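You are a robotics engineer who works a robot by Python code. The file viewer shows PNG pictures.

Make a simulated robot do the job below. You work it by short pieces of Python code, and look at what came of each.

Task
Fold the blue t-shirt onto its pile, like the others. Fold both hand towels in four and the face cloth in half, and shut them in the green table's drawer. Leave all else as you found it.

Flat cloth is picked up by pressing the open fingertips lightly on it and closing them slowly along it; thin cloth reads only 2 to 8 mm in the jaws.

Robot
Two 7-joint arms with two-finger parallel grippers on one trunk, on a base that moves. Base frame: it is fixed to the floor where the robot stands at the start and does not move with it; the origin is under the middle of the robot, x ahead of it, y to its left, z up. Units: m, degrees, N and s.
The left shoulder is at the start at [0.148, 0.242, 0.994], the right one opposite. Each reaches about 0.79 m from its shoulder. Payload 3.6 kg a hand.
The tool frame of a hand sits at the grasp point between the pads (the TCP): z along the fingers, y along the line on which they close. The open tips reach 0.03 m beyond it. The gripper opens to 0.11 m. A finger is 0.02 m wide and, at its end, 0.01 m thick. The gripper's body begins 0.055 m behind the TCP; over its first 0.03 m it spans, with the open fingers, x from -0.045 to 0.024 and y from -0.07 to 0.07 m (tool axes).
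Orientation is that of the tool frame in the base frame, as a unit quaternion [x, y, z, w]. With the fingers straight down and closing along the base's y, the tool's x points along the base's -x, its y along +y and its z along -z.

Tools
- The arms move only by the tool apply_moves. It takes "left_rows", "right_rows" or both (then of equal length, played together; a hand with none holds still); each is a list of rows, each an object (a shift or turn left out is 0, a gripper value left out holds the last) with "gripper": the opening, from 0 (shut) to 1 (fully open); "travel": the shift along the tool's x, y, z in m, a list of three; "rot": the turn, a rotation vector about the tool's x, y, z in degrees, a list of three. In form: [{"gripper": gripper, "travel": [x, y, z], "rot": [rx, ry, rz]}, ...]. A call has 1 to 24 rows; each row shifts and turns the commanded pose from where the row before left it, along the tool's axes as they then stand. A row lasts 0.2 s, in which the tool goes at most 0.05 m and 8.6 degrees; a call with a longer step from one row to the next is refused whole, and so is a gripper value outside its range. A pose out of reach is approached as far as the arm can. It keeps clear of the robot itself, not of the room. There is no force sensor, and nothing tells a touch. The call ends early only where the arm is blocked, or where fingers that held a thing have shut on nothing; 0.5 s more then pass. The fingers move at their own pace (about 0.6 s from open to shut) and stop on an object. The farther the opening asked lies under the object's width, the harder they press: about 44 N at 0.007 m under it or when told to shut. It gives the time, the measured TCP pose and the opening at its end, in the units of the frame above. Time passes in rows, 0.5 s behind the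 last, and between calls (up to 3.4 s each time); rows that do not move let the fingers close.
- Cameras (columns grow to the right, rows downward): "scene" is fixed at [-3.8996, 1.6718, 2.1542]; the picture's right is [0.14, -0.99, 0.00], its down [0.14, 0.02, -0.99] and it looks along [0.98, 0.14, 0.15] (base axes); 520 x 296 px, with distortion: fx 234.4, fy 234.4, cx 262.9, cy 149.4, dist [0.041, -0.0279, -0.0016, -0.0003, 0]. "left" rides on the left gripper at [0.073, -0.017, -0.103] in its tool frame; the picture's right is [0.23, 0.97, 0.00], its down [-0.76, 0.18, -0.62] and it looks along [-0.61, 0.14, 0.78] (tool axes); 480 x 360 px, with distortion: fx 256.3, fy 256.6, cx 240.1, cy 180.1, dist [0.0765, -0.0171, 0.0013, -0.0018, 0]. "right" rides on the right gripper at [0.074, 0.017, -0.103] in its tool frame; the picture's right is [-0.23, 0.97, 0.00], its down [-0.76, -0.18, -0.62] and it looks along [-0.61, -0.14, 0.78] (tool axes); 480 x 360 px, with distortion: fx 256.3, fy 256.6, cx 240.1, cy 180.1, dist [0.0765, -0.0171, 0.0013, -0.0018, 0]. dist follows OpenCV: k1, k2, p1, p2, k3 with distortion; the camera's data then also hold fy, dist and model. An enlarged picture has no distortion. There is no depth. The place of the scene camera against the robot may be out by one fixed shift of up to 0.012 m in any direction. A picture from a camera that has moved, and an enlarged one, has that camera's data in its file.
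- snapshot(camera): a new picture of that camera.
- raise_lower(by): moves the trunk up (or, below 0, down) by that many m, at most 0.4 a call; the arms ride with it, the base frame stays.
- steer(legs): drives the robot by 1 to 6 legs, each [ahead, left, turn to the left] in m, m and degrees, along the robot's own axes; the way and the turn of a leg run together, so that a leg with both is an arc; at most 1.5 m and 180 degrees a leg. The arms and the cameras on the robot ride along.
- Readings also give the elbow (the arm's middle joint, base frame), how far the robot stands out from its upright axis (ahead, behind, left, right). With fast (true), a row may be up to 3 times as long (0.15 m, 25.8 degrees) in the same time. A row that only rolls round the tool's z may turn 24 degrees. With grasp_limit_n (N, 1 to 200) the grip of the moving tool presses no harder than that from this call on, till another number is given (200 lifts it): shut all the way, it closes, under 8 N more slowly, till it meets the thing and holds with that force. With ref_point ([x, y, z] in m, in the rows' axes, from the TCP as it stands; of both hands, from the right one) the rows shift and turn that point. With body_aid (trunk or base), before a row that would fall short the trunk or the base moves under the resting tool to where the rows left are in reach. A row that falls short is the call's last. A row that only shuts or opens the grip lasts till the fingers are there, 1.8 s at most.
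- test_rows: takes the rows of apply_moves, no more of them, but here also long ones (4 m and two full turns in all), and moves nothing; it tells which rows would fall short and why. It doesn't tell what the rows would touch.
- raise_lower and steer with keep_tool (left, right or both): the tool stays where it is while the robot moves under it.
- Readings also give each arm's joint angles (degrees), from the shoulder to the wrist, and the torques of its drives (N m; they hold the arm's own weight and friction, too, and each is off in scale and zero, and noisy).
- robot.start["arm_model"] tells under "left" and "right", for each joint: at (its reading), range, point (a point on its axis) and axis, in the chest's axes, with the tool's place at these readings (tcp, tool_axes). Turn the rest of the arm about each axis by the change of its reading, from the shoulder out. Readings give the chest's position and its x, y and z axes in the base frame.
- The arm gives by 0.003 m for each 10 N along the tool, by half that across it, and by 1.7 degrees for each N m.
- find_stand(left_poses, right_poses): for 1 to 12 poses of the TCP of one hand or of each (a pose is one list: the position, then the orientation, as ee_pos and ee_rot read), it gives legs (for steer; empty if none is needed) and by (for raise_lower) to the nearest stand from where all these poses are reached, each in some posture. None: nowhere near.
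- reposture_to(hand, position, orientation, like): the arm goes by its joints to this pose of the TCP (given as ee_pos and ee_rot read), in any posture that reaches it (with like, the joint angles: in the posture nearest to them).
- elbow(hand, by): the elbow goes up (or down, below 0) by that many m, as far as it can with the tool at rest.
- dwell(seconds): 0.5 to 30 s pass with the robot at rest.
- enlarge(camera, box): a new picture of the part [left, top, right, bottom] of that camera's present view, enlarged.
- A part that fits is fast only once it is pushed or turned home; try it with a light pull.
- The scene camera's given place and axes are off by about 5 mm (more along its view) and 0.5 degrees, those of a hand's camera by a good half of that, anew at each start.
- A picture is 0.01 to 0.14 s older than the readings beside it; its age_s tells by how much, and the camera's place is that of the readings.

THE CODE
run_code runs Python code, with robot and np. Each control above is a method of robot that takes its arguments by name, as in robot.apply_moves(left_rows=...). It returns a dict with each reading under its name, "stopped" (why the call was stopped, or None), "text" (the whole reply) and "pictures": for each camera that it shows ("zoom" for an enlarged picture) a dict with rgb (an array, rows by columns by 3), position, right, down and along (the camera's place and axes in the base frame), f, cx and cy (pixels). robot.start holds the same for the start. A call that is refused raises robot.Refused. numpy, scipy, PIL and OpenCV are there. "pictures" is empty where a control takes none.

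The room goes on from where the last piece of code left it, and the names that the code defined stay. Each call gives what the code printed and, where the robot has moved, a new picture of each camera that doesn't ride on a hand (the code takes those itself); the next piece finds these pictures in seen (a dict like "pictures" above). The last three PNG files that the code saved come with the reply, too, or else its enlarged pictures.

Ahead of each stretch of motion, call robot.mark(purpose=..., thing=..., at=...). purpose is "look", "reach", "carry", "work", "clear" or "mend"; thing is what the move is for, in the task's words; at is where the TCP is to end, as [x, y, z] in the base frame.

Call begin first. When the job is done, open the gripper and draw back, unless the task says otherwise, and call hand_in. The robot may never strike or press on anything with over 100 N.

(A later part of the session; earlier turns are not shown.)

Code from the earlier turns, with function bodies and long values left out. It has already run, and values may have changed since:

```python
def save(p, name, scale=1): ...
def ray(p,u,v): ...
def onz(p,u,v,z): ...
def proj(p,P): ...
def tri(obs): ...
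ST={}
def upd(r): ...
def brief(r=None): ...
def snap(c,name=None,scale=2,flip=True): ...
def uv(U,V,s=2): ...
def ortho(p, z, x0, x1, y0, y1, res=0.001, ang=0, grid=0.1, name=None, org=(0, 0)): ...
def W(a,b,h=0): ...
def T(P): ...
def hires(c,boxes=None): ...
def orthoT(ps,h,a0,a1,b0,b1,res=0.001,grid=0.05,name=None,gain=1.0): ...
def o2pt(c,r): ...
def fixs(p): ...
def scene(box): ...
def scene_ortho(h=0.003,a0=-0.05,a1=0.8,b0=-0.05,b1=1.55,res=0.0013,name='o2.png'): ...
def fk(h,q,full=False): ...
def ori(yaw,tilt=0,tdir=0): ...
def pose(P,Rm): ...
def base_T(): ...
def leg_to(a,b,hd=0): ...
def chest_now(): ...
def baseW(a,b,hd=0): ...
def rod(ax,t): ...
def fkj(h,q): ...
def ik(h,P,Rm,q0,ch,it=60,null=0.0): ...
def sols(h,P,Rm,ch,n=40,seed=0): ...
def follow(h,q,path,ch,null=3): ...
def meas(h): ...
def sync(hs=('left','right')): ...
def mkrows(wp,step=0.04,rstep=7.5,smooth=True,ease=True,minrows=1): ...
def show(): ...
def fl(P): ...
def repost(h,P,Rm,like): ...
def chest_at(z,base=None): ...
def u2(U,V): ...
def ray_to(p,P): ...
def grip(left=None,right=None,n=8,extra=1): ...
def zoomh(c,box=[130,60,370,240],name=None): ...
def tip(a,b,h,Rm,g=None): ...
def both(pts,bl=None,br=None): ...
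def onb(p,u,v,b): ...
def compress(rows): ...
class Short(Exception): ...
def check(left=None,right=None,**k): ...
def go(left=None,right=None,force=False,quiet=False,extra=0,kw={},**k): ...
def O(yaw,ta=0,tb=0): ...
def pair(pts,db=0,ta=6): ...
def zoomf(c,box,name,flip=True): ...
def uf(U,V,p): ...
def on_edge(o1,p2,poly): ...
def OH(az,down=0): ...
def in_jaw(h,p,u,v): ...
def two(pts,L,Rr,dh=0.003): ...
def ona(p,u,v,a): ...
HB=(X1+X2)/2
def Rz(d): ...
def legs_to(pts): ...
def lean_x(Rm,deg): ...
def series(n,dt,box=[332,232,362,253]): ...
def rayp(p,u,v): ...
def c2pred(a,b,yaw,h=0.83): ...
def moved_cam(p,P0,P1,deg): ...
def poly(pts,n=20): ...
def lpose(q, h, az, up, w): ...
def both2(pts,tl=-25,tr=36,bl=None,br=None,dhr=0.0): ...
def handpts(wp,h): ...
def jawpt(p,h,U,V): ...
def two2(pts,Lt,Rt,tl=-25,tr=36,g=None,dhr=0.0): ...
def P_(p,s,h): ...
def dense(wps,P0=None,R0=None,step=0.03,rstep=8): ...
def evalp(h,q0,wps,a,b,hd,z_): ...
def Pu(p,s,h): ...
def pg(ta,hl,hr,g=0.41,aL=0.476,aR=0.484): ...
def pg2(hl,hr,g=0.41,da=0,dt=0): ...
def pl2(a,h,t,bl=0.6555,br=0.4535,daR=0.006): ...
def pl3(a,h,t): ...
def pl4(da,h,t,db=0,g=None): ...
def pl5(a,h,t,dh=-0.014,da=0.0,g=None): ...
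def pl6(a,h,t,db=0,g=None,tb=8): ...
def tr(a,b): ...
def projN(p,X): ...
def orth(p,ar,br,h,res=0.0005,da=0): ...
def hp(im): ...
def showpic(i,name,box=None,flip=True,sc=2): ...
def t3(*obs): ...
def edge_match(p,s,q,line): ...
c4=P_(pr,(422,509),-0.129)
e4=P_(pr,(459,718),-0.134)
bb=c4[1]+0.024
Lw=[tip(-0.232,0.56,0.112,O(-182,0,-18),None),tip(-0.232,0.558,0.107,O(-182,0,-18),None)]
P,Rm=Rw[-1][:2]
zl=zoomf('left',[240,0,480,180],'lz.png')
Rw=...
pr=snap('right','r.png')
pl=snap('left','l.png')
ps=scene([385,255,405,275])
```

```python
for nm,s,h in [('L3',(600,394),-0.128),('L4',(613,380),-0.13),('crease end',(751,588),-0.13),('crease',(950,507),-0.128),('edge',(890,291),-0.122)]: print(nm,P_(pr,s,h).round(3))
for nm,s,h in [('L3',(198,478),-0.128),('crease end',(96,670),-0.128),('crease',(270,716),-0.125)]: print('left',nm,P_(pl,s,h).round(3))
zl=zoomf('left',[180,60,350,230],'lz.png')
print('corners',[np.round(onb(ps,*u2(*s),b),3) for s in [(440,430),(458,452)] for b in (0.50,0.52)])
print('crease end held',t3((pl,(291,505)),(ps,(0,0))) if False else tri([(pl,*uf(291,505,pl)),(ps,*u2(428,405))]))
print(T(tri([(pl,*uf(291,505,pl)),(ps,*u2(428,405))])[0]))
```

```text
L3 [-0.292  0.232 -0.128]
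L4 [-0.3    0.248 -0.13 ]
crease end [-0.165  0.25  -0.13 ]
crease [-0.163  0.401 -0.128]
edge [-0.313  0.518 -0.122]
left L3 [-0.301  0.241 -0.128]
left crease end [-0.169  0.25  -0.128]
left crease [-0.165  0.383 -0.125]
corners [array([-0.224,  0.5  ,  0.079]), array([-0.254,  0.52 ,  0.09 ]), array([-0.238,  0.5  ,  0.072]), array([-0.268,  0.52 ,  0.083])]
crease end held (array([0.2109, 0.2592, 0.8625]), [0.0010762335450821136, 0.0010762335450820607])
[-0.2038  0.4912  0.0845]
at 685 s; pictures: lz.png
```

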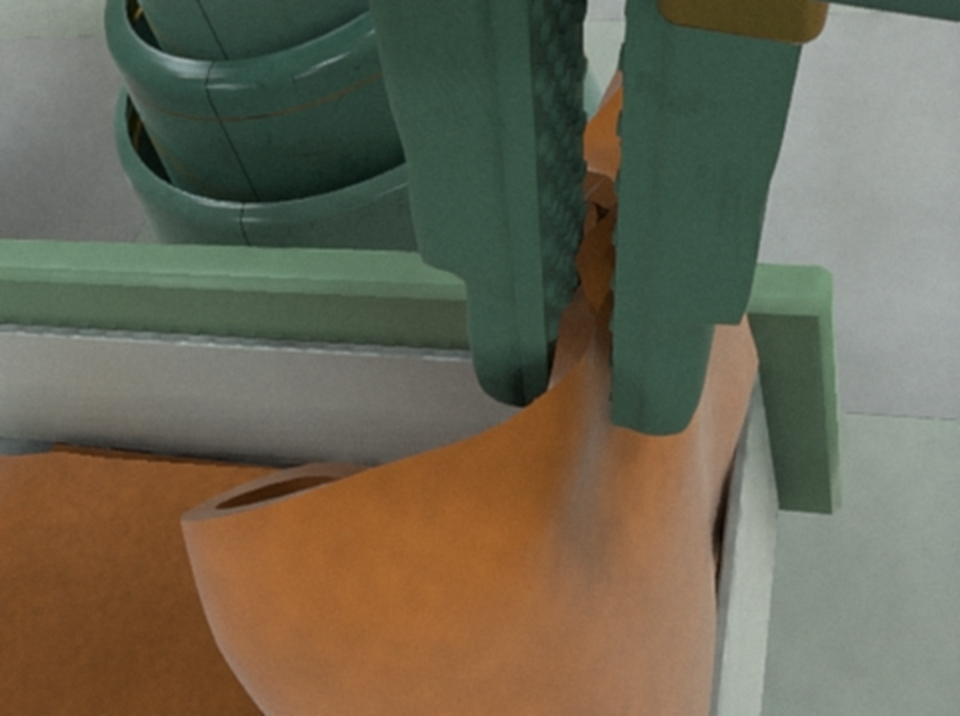

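```python
robot.mark(purpose='work',thing='orange hand towel',at=fl(W(-0.224,0.265,-0.09)))
Lw=[tip(-0.228,0.46,0.062,O(-181,0,-2),None),tip(-0.225,0.385,0.02,O(-180,0,9),None),tip(-0.224,0.325,-0.035,O(-180,0,17),None),tip(-0.224,0.29,-0.075,O(-180,0,22),None)]
Rw=[tip(-0.222,0.08,0.005,O(170,4,9),None),tip(-0.218,0.05,0.012,O(168,4,10),None),tip(-0.214,0.02,0.02,O(166,4,11),None),tip(-0.21,0.0,0.025,O(165,4,12),None)]
go(left=Lw,right=Rw,step=0.022)
pr=snap('right','r.png'); pl=snap('left','l.png'); zr=zoomf('right',[60,80,200,200],'rz.png')
```

```text
left: T=[-0.224   0.2781 -0.0476] cmd-meas=[0.0367 0.7081 0.4155] mm, rot err 0.1 w=0.0066 q=[91.2, 7.8, -118.3, 89.8, -133.5, 99.6, 57.8] tq=[20.24, -1.01, 5.87, 0.09]
 right: T=[-0.2129 -0.0067  0.054 ] cmd-meas=[0.8493 0.4453 0.2729] mm, rot err 0.2 w=0.023 q=[85.7, 55.7, -91.4, 118.3, -126.8, 81.7, 55.3] tq=[11.39, 1.3, 8.64, 2.08]
 t 689.0 base [-0.6587  0.1968 -0.2   ] chest 1.1281
pic 192 right [ 0.3956 -0.2672  0.9294]
pic 193 left [0.3193 0.0441 0.8325]
at 689 s; pictures: scene, r.png, l.png, rz.png
```

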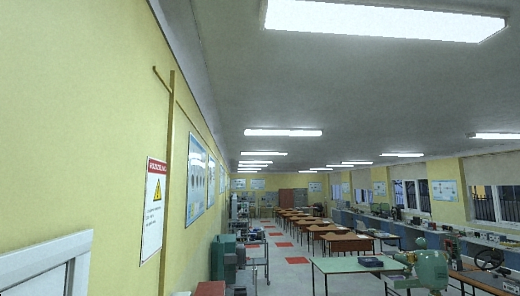

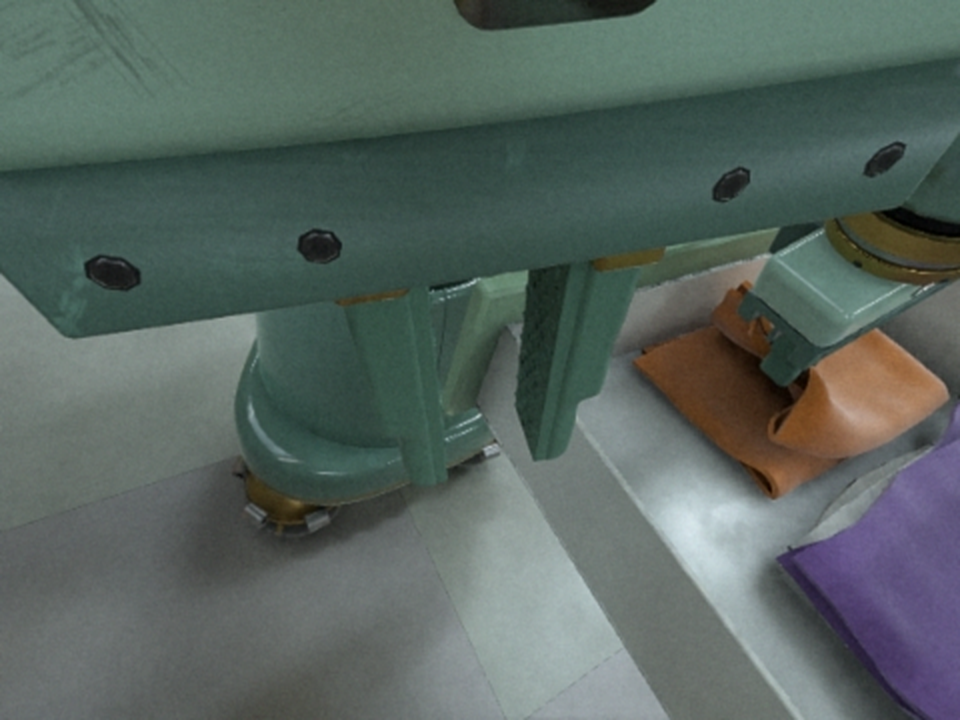

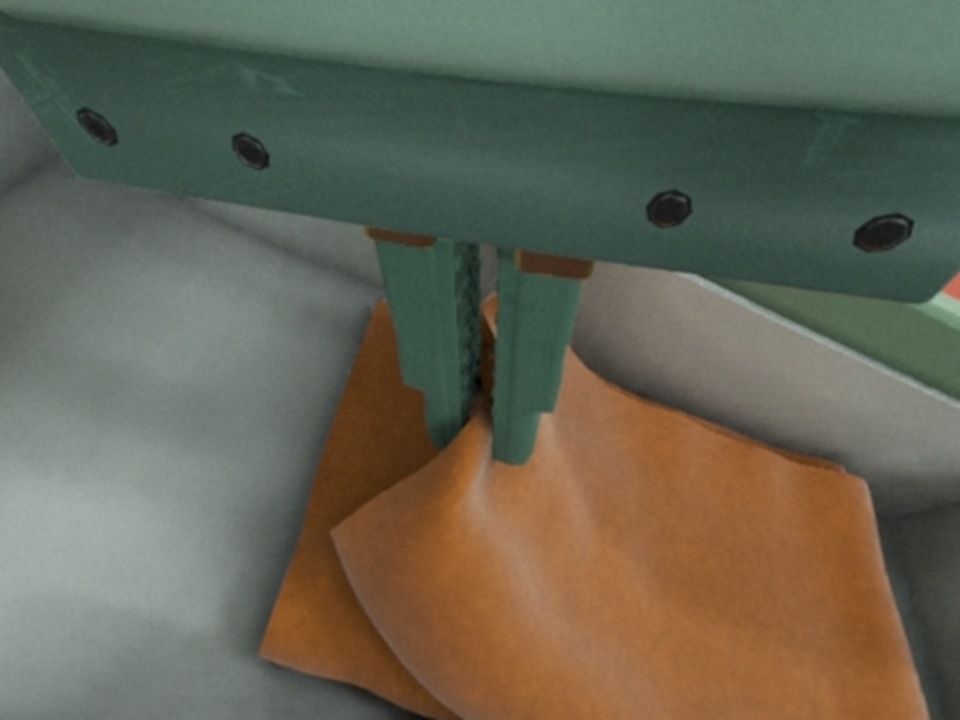

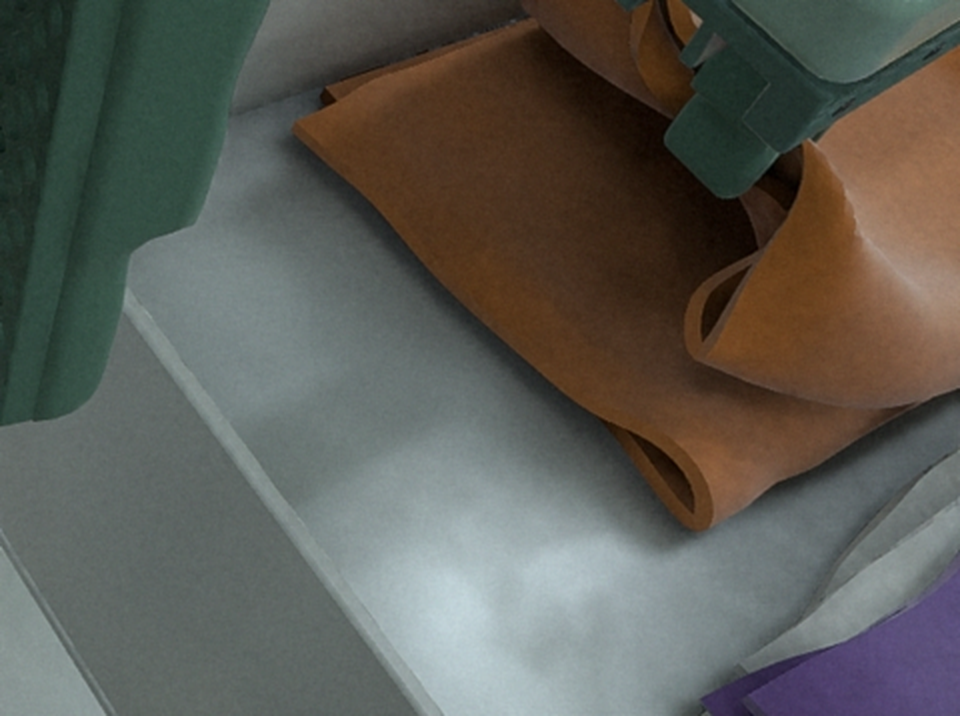

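```python
print(t3((pl,(332,532)),(zr,(700,362))),jawpt(pl,'left',478,412))
Lw=[tip(-0.223,0.277,-0.09,O(-180,0,32),None),tip(-0.223,0.268,-0.108,O(-180,0,42),None)]
Rw=[tip(-0.21,-0.025,0.04,O(165,4,13),None),tip(-0.21,-0.05,0.06,O(165,4,14),None)]
print(handpts(Lw[-1],'left'))
go(left=Lw,right=Rw,step=0.015,rstep=5)
pr=snap('right','r.png'); pl=snap('left','l.png'); zr=zoomf('right',[60,80,200,200],'rz.png')
```

```text
(array([-0.1955,  0.262 , -0.1113]), array([0.0009, 0.0009])) [-0.0019  0.      0.0171]
{'cam': array([-0.149,  0.192,  0.002]), 'body_minh': np.float64(-0.092), 'body_b': (np.float64(0.139), np.float64(0.263))}
 left: T=[-0.2235  0.2473 -0.086 ] cmd-meas=[0.4699 0.6519 0.2943] mm, rot err 0.2 w=0.0064 q=[84.2, -15.2, -131.3, 59.3, -130.5, 112.1, 45.9] tq=[19.44, -3.33, 4.63, -1.46]
 right: T=[-0.2132 -0.0579  0.0889] cmd-meas=[1.1169 0.6262 0.138 ] mm, rot err 0.4 w=0.023 q=[88.2, 65.5, -88.2, 119.1, -118.4, 82.8, 44.5] tq=[10.45, 1.73, 8.65, 1.21]
 t 690.7 base [-0.6587  0.1968 -0.2   ] chest 1.1281
pic 194 right [ 0.4088 -0.3207  0.9617]
pic 195 left [ 0.3356 -0.0181  0.7804]
at 691 s; pictures: scene, r.png, l.png, rz.png
```

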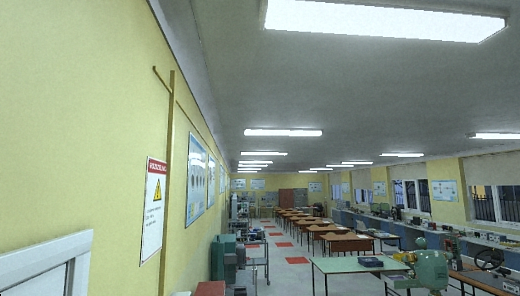

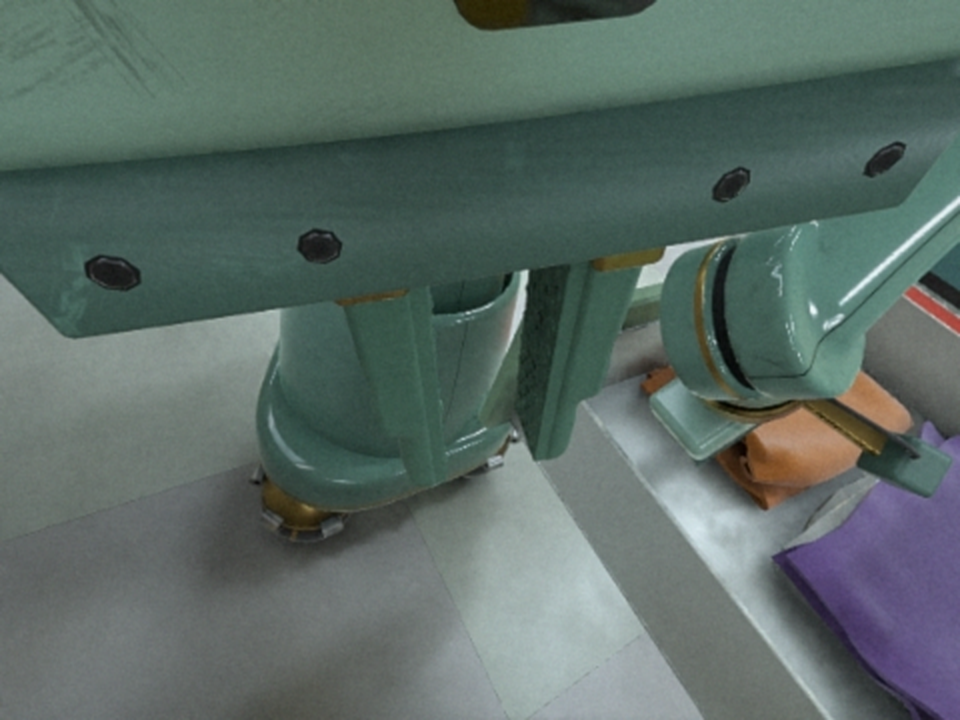

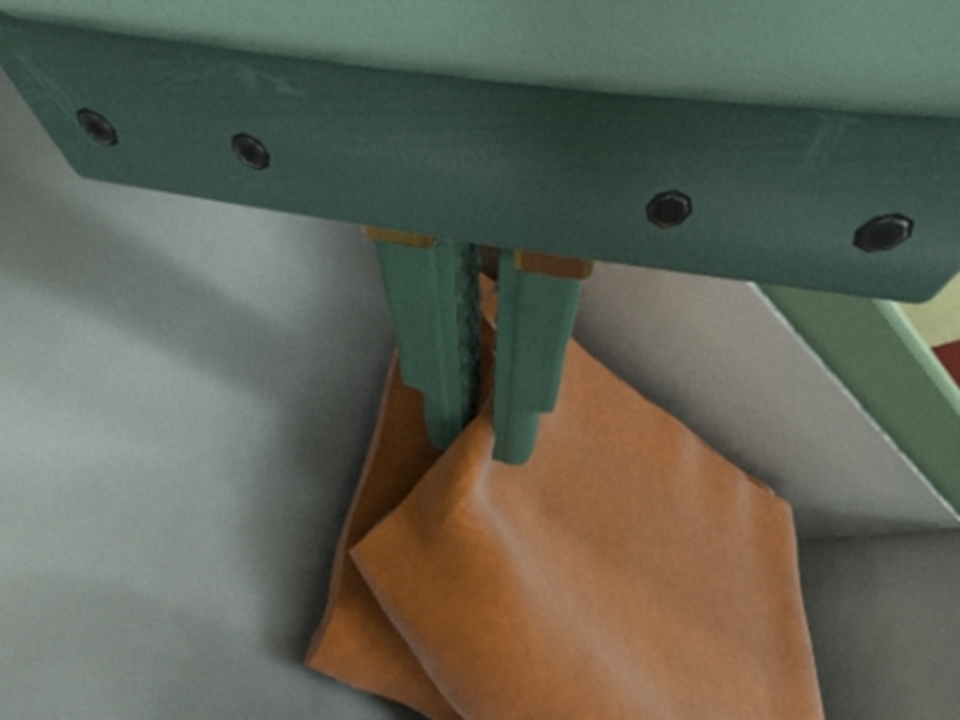

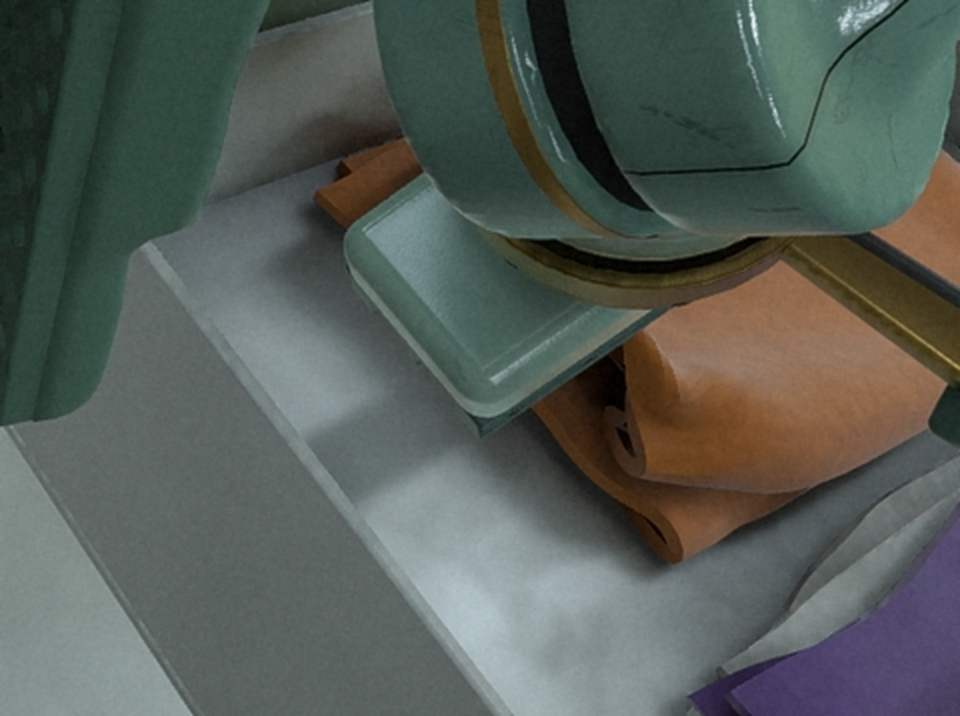

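```python
go(left=[tip(-0.216,0.267,-0.111,O(-180,0,42),None)],minrows=2,quiet=True)
robot.mark(purpose='clear',thing='orange hand towel',at=fl(W(-0.2,0.33,0.03)))
go(left=[tip(-0.216,0.262,-0.112,O(-180,0,40),0.16)],minrows=2,ease=False,quiet=True)
Lw=[tip(-0.216,0.24,-0.111,O(-180,0,33),0.16),tip(-0.216,0.212,-0.110,O(-180,0,22),0.16),tip(-0.214,0.212,-0.08,O(-180,0,14),0.16),tip(-0.205,0.27,-0.01,O(-180,4,4),0.3)]
go(left=Lw,step=0.02)
pr=snap('right','r.png'); pl=snap('left','l.png'); zr=zoomf('right',[20,80,180,200],'rz.png')
```

```text
left: T=[-0.207   0.2663  0.0201] cmd-meas=[-0.097   1.5977 -0.246 ] mm, rot err 0.2 w=0.0317 q=[92.2, 21.8, -103.9, 104.2, -136.6, 95.2, 57.6] tq=[18.39, -0.58, 7.03, 1.69]
 right: T=[-0.2131 -0.058   0.0887] cmd-meas=[1.0444 0.7477 0.338 ] mm, rot err 0.4 w=0.023 q=[88.3, 65.6, -88.1, 119.2, -118.4, 82.9, 44.5] tq=[10.8, 1.53, 8.89, 1.55]
 t 694.7 base [-0.6587  0.1968 -0.2   ] chest 1.1274
pic 196 right [ 0.4088 -0.3208  0.9614]
pic 197 left [0.324  0.0659 0.9067]
at 695 s; pictures: scene, r.png, l.png, rz.png
```

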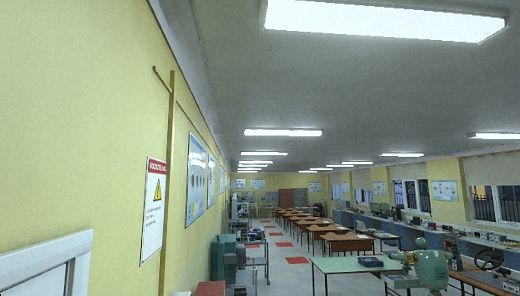

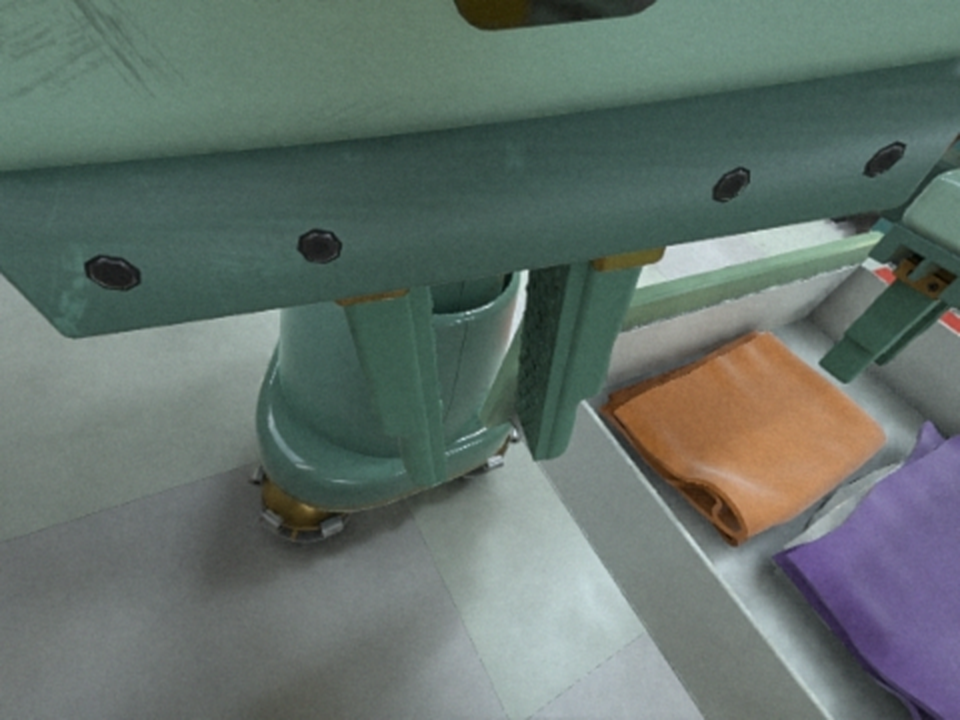

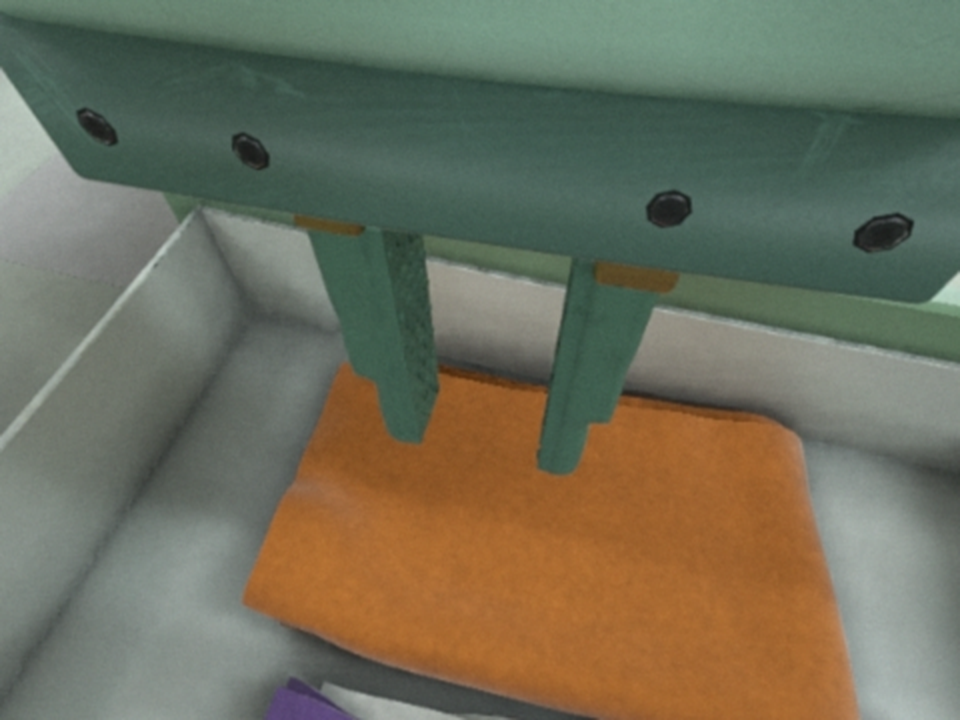

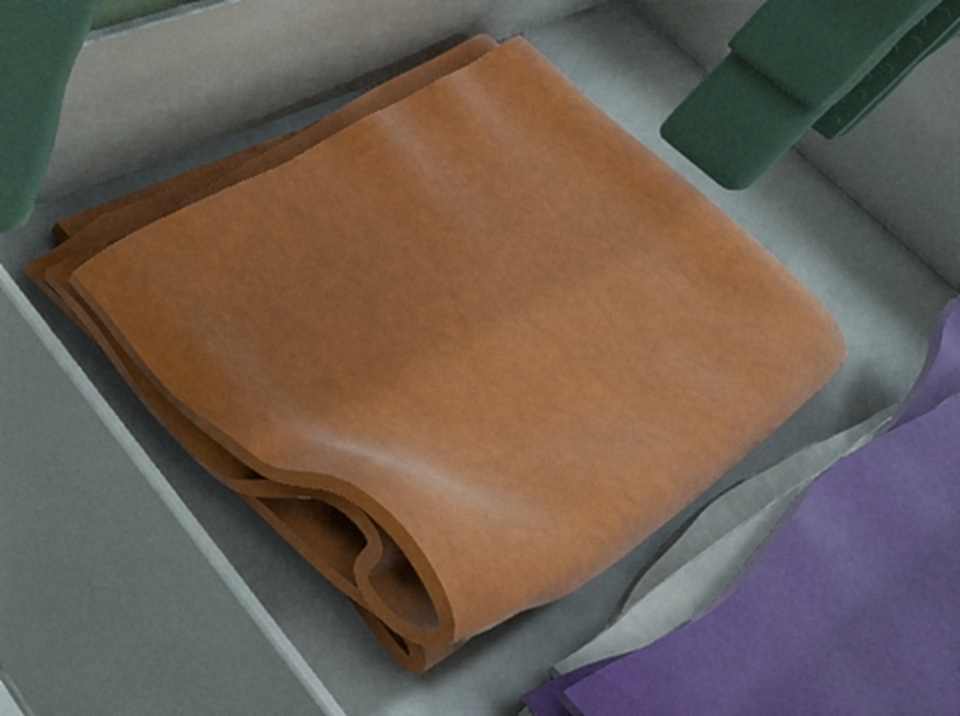

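```python
zl=zoomf('left',[200,20,400,200],'lz.png')
for nm,s,h in [('L1',(75,272),-0.128),('L2',(47,274),-0.134),('L3',(27,268),-0.139),('L4',(55,226),-0.14),('lower crease',(420,670),-0.143),('fold far',(845,350),-0.128),('fold near',(520,36),-0.128)]: print(nm,P_(zr,s,h).round(3))
print('pucker',t3((zr,(335,478)),(pl,(290,490))),'crease end',t3((zr,(452,635)),(pl,(244,600))),'L1',t3((zr,(75,272)),(pl,(342,366))))
```

```text
L1 [-0.282  0.178 -0.128]
L2 [-0.287  0.175 -0.134]
L3 [-0.293  0.175 -0.139]
L4 [-0.303  0.195 -0.14 ]
lower crease [-0.155  0.202 -0.143]
fold far [-0.165  0.422 -0.128]
fold near [-0.307  0.426 -0.128]
pucker (array([-0.2019,  0.1858, -0.1076]), array([0.0024, 0.0024])) crease end (array([-0.1582,  0.1863, -0.1116]), array([0.0005, 0.0005])) L1 (array([-0.2822,  0.1764, -0.1253]), array([0.0013, 0.0013]))
at 695 s; pictures: lz.png
```

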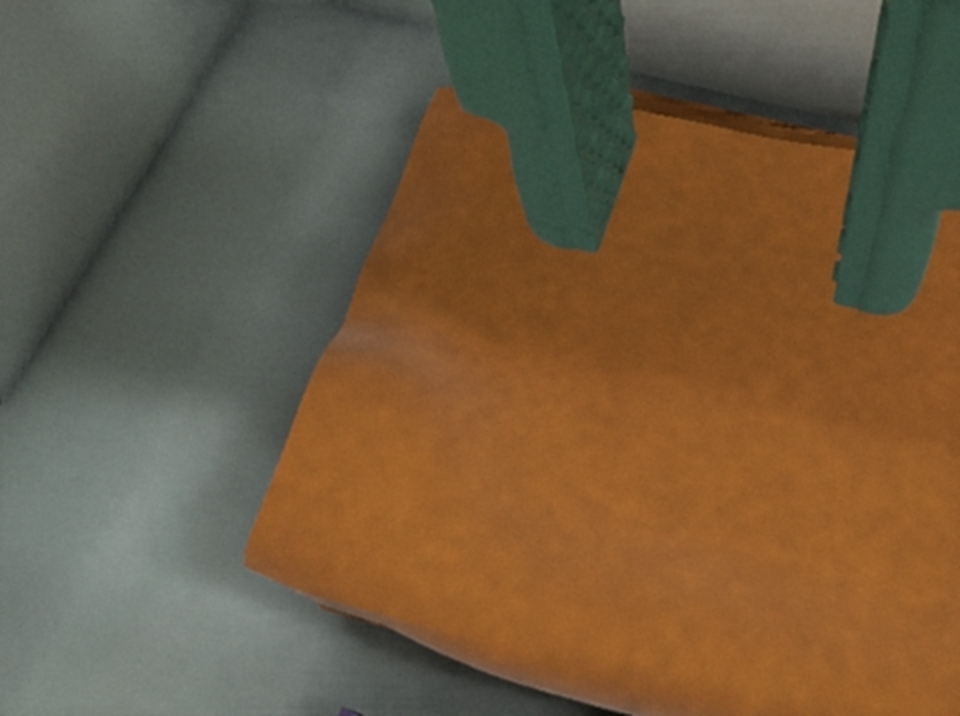

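```python
robot.mark(purpose='work',thing='orange hand towel',at=fl(W(-0.195,0.2,-0.09)))
go(left=[tip(-0.197,0.215,-0.06,O(-180,3,3),0.05),tip(-0.195,0.2,-0.10,O(-180,2,2),0.0),tip(-0.195,0.2,-0.120,O(-180,2,2),0.0)],step=0.02,extra=1)
robot.mark(purpose='clear',thing='orange hand towel',at=fl(W(-0.19,0.33,0.08)))
go(left=[tip(-0.195,0.205,-0.07,O(-180,3,2),0.0),tip(-0.17,0.32,0.05,O(-180,8,0),0.3)],step=0.035)
pr=snap('right','r.png'); pl=snap('left','l.png'); zr=zoomf('right',[20,80,180,200],'rz.png')
```

```text
left: T=[-0.196   0.1978 -0.0901] cmd-meas=[-0.0849  1.1385  0.0635] mm, rot err 0.3 w=0.0 q=[78.0, 6.6, -104.6, 77.9, -138.0, 84.3, 55.0] tq=[18.59, -2.16, 6.15, 2.31]
 right: T=[-0.2131 -0.0578  0.0887] cmd-meas=[0.9954 0.5538 0.338 ] mm, rot err 0.4 w=0.023 q=[88.3, 65.6, -88.1, 119.2, -118.4, 82.9, 44.5] tq=[10.28, 2.54, 8.52, 1.33]
 t 696.9 base [-0.6587  0.1968 -0.2   ] chest 1.1274
 left: T=[-0.1747  0.3189  0.0798] cmd-meas=[ 0.5341  1.0986 -0.092 ] mm, rot err 0.1 w=0.033 q=[98.1, 34.2, -99.9, 110.3, -133.3, 93.6, 50.9] tq=[19.65, -0.3, 7.55, -0.02]
 right: T=[-0.2131 -0.0579  0.0886] cmd-meas=[1.0199 0.6508 0.438 ] mm, rot err 0.4 w=0.023 q=[88.3, 65.6, -88.1, 119.2, -118.4, 82.9, 44.5] tq=[10.73, 1.67, 8.99, 1.46]
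 t 699.0 base [-0.6587  0.1968 -0.2   ] chest 1.1274
pic 198 right [ 0.4089 -0.3208  0.9613]
pic 199 left [0.333  0.1306 0.9698]
at 699 s; pictures: scene, r.png, l.png, rz.png
```

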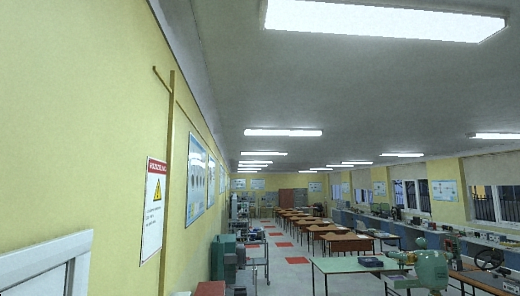

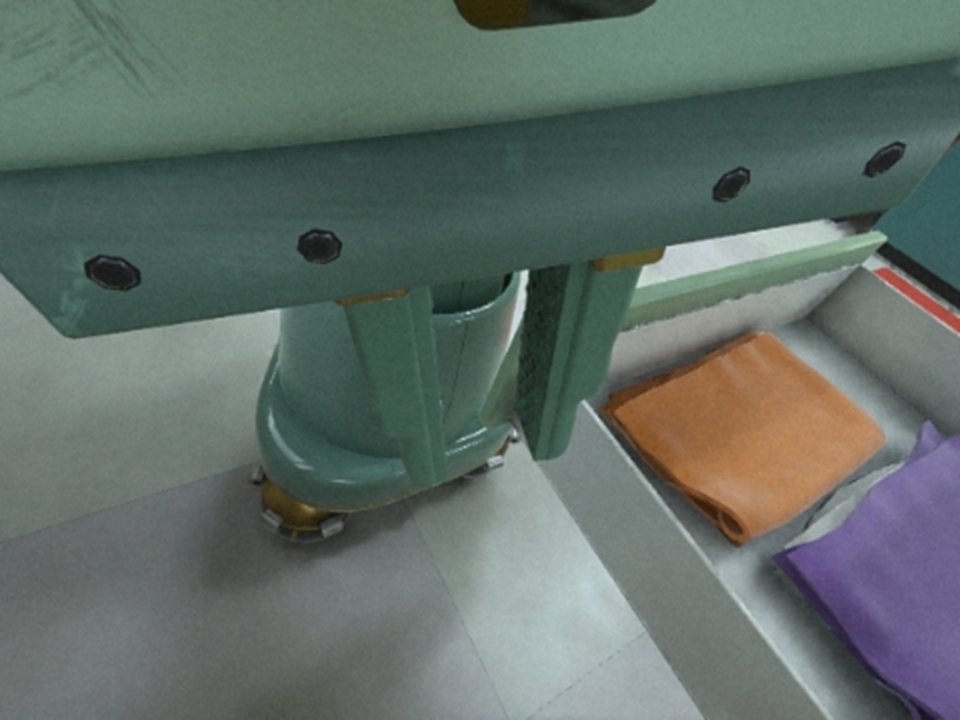

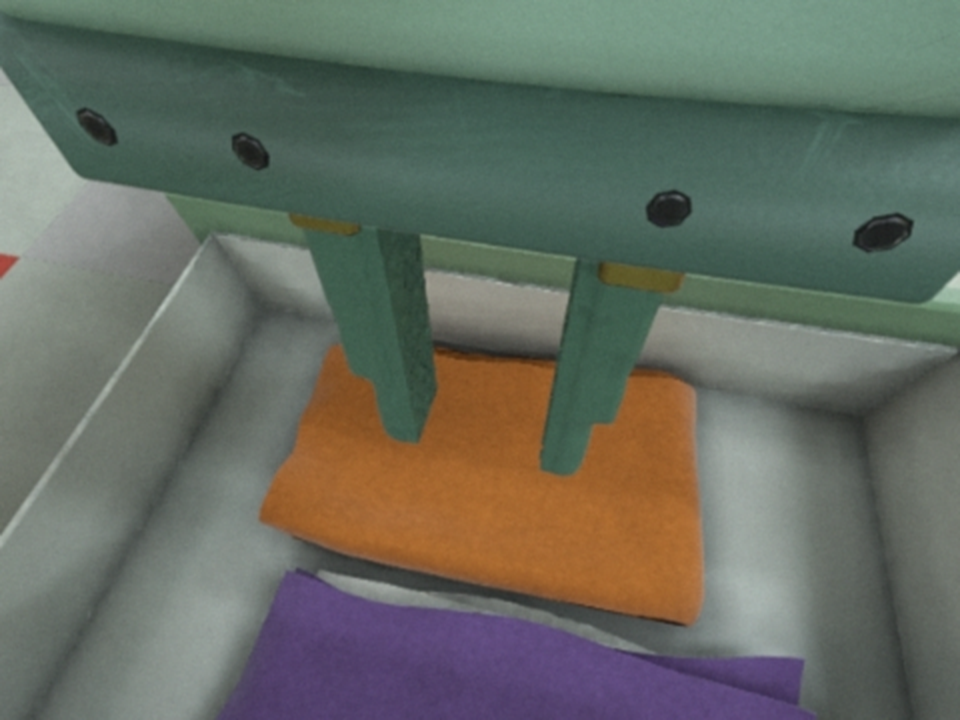

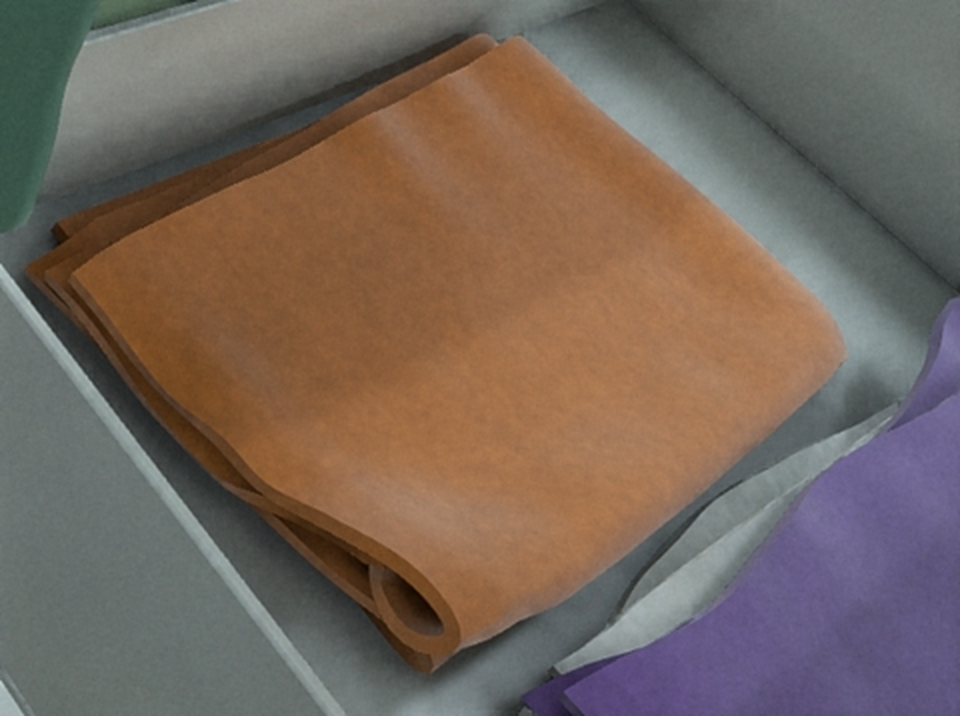

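```python
print(T(HB) if np.size(HB)==3 else HB)
qL=np.array(ST['left_joint angles'])
def push(abar,ta,b=0.318,h=-0.112,g=0.0):
    # tip pose whose far finger face touches the near side of the bar
    t=np.radians(ta); hb=-0.092-h
    a=abar-(0.006+0.010)/np.cos(t)+hb*np.tan(t)
    return tip(a,b,h,O(-180,ta,0),g)
P0=[tip(-0.3,0.32,0.04,O(-180,5,0),0),tip(-0.39,0.32,-0.01,O(-180,3,0),0),push(-0.385,3),push(-0.372,5),push(-0.2,18),push(-0.036,30)]
print(check(left=P0))
for s in [(-0.6587,0.1968,0,1.128),(-0.72,0.2,0,1.128),(-0.76,0.2,0,1.128)]: print(s,evalp('left',qL,dense(P0),*s))
print([handpts(x,'left')['cam'] for x in P0])
```

```text
[-0.0388  0.3178 -0.0921]
every row is in reach
(-0.6587, 0.1968, 0, 1.128) maxerr 0.007 qmin [  85.   19. -138.   77. -162.   56.   73.] qmax [  96.   36. -108.  142. -143.   97.  108.]
(-0.72, 0.2, 0, 1.128) maxerr 0.000 qmin [  82.   12. -122.   55. -156.   48.   58.] qmax [  96.   36. -105.  134. -137.   93.   84.]
(-0.76, 0.2, 0, 1.128) maxerr 0.000 qmin [  79.    3. -119.   32. -150.   44.   38.] qmax [  97.   35. -104.  127. -124.   92.   77.]
[array([-0.238,  0.337,  0.179]), array([-0.323,  0.337,  0.127]), array([-0.333,  0.335,  0.025]), array([-0.324,  0.335,  0.027]), array([-0.181,  0.335,  0.037]), array([-0.045,  0.335,  0.04 ])]
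at 699 s; pictures: scene
```

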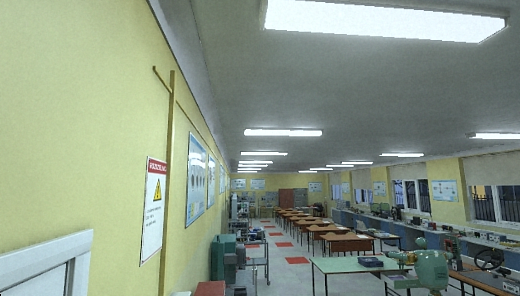

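```python
robot.mark(purpose='reach',thing="green table's drawer",at=fl(push(-0.385,4)[0]))
r=robot.steer(legs=[leg_to(-0.72,0.2,0)]); upd(r); print(r['stopped']); sync()
go(left=[tip(-0.33,0.318,0.03,O(-180,6,0),0.1),tip(-0.405,0.318,-0.03,O(-180,4,0),0),tip(-0.408,0.318,-0.07,O(-180,4,0),0)],step=0.035)
pl=snap('left','l.png'); pr=snap('right','r.png')
```

```text
None
 left: T=[-0.4116  0.3177 -0.0395] cmd-meas=[ 1.5541  0.3132 -0.5731] mm, rot err 0.4 w=0.0 q=[79.7, 33.4, -113.0, 130.1, -160.3, 93.9, 77.7] tq=[13.98, 0.19, 5.33, 4.75]
 right: T=[-0.2732 -0.053   0.0888] cmd-meas=[ 1.8186 -0.1507 -1.3   ] mm, rot err 0.1 w=0.023 q=[88.3, 65.6, -88.1, 119.2, -118.4, 82.9, 44.5] tq=[9.91, 2.14, 8.91, 1.01]
 t 702.1 base [-0.7195  0.2017 -0.2   ] chest 1.1276
pic 200 left [0.1104 0.0729 0.8467]
pic 201 right [ 0.3497 -0.3305  0.9616]
at 702 s; pictures: scene, l.png, r.png
```

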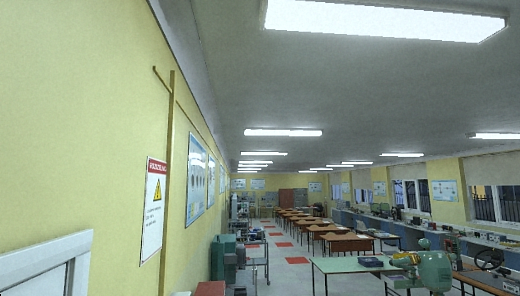

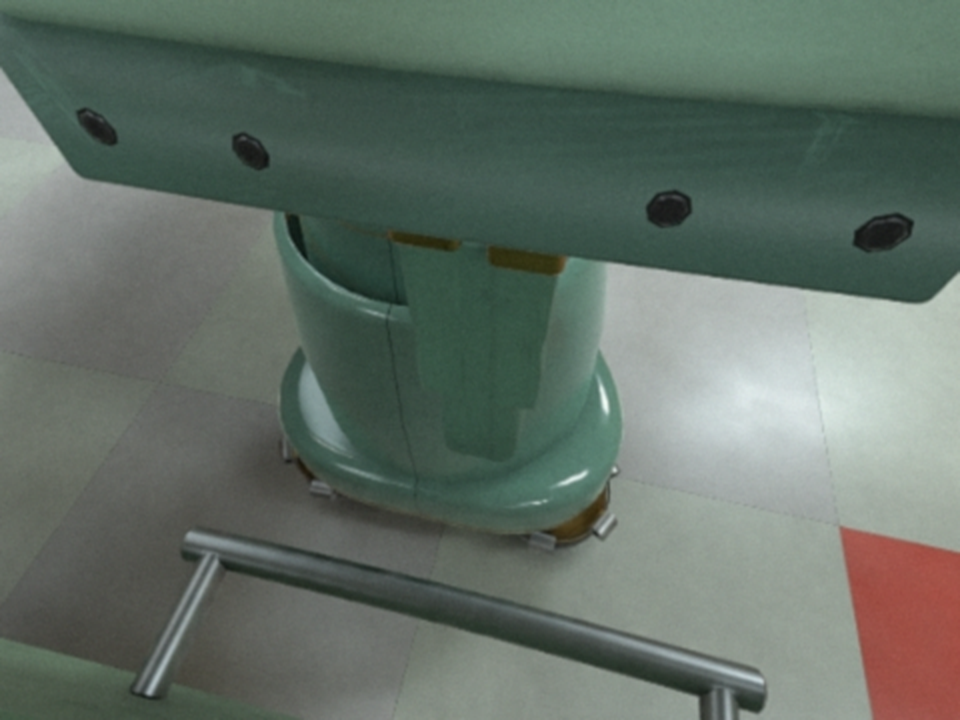

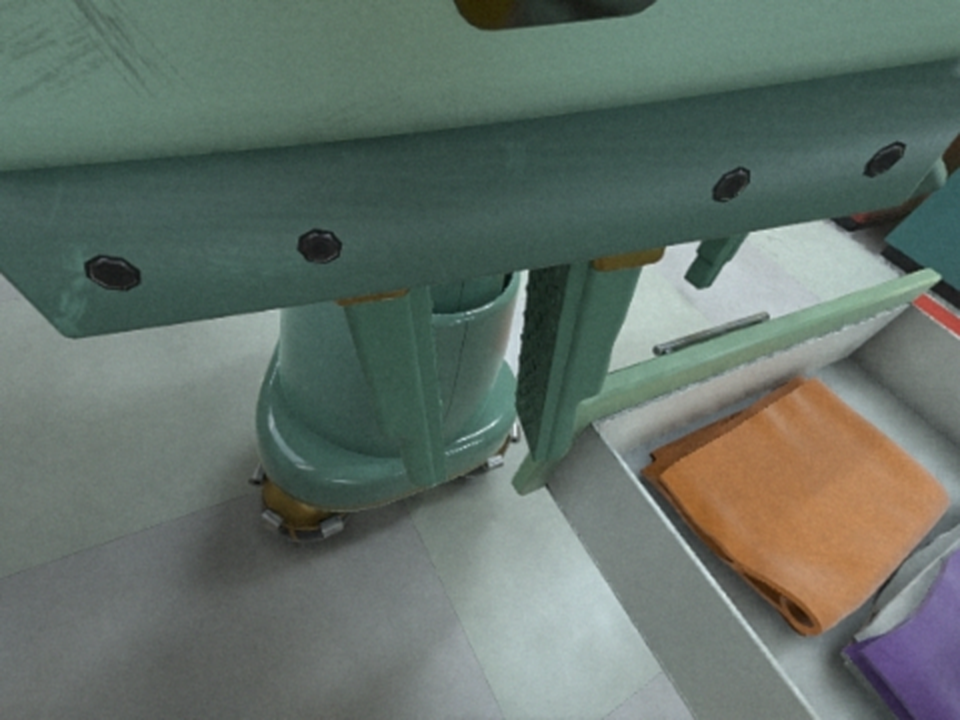

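```python
print([P_(pl,s,-0.092).round(3) for s in [(186,545),(763,690)]],t3((pl,(186,545)),(pr,(658,350))),t3((pl,(763,690)),(pr,(768,316))))
robot.mark(purpose='work',thing="green table's drawer",at=fl(push(-0.037,30)[0]))
go(left=[tip(-0.404,0.318,-0.10,O(-180,4,0),0),push(-0.376,5)],step=0.015,quiet=True)
go(left=[push(-0.35,7),push(-0.2,18),push(-0.055,29)],step=0.018)
pl=snap('left','l.png'); ps=scene([378,255,418,285]); save(ps,'s.png',2)
```

```text
[array([-0.368,  0.237, -0.092]), array([-0.369,  0.401, -0.092])] (array([-0.3679,  0.2349, -0.0959]), array([0.0004, 0.0004])) (array([-0.3712,  0.4053, -0.1026]), array([0.0005, 0.0005]))
 left: T=[-0.0781  0.3177 -0.0851] cmd-meas=[ 1.3103  0.345  -0.6614] mm, rot err 0.4 w=0.0 q=[78.0, 16.6, -101.5, 63.1, -148.9, 57.3, 53.7] tq=[25.89, 0.03, 7.09, 0.61]
 right: T=[-0.2729 -0.0532  0.0883] cmd-meas=[ 1.5523  0.0198 -0.8   ] mm, rot err 0.1 w=0.023 q=[88.4, 65.6, -88.1, 119.2, -118.4, 82.9, 44.5] tq=[10.1, 2.08, 9.41, 1.46]
 t 707.7 base [-0.7194  0.2016 -0.2   ] chest 1.1269
pic 202 left [0.3849 0.1431 0.8186]
at 708 s; pictures: scene, l.png, s.png
```

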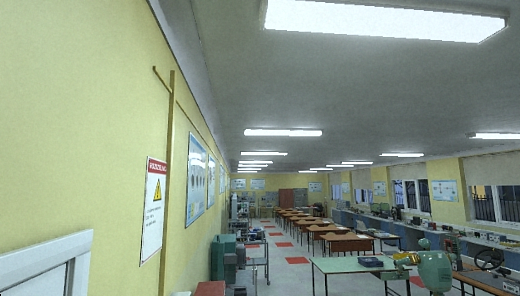

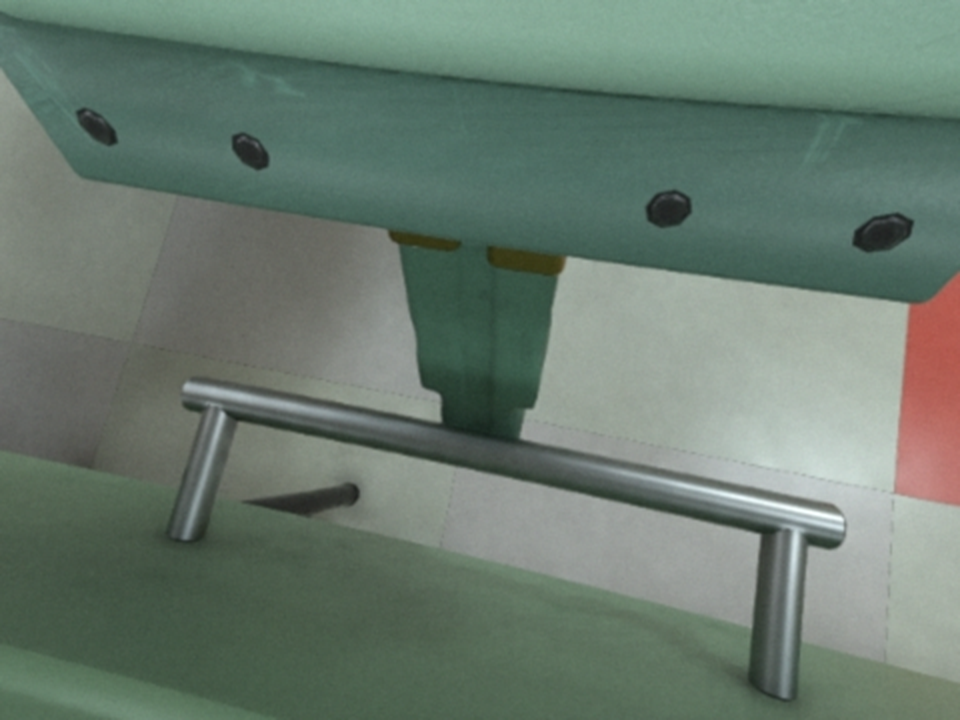

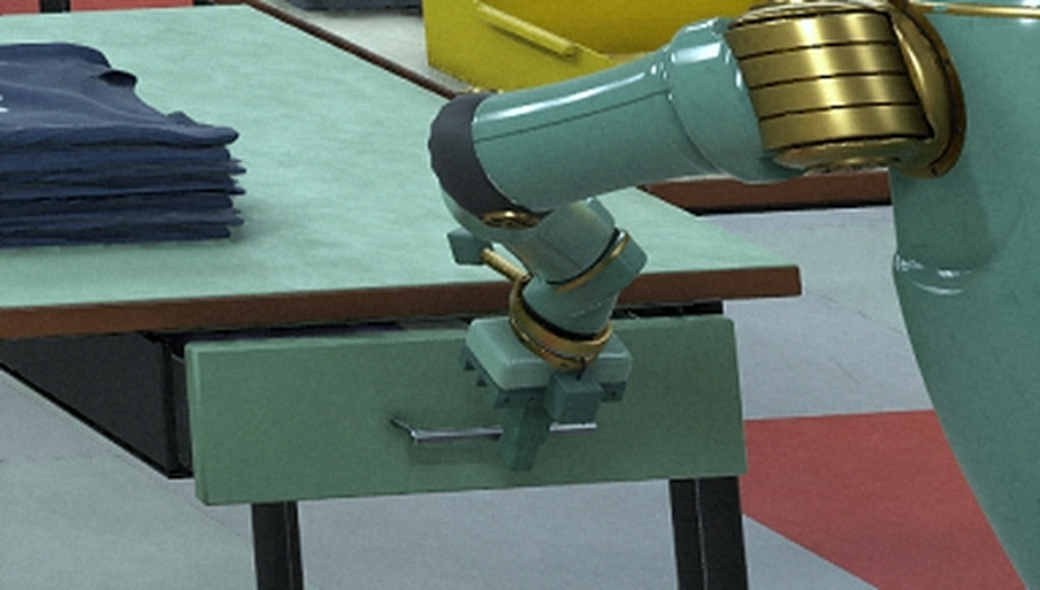

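```python
print([P_(pl,s,-0.092).round(3) for s in [(186,394),(843,526)]])
go(left=[push(-0.036,30)],step=0.005,extra=1)
pl=snap('left','l.png'); ps=scene([378,255,418,285]); save(ps,'s.png',2)
```

```text
[array([-0.061,  0.238, -0.092]), array([-0.062,  0.404, -0.092])]
 left: T=[-0.0597  0.3177 -0.0853] cmd-meas=[ 1.7738  0.3489 -0.7192] mm, rot err 0.2 w=0.0 q=[77.5, 13.8, -100.4, 56.4, -146.8, 54.7, 50.7] tq=[26.19, -0.63, 6.5, 0.34]
 right: T=[-0.2732 -0.053   0.0885] cmd-meas=[ 1.8186 -0.1507 -1.    ] mm, rot err 0.1 w=0.023 q=[88.4, 65.6, -88.1, 119.2, -118.4, 82.9, 44.5] tq=[9.91, 1.72, 8.9, 1.13]
 t 709.1 base [-0.7195  0.2017 -0.2   ] chest 1.1269
pic 203 left [0.4007 0.1466 0.8186]
at 709 s; pictures: scene, l.png, s.png
```

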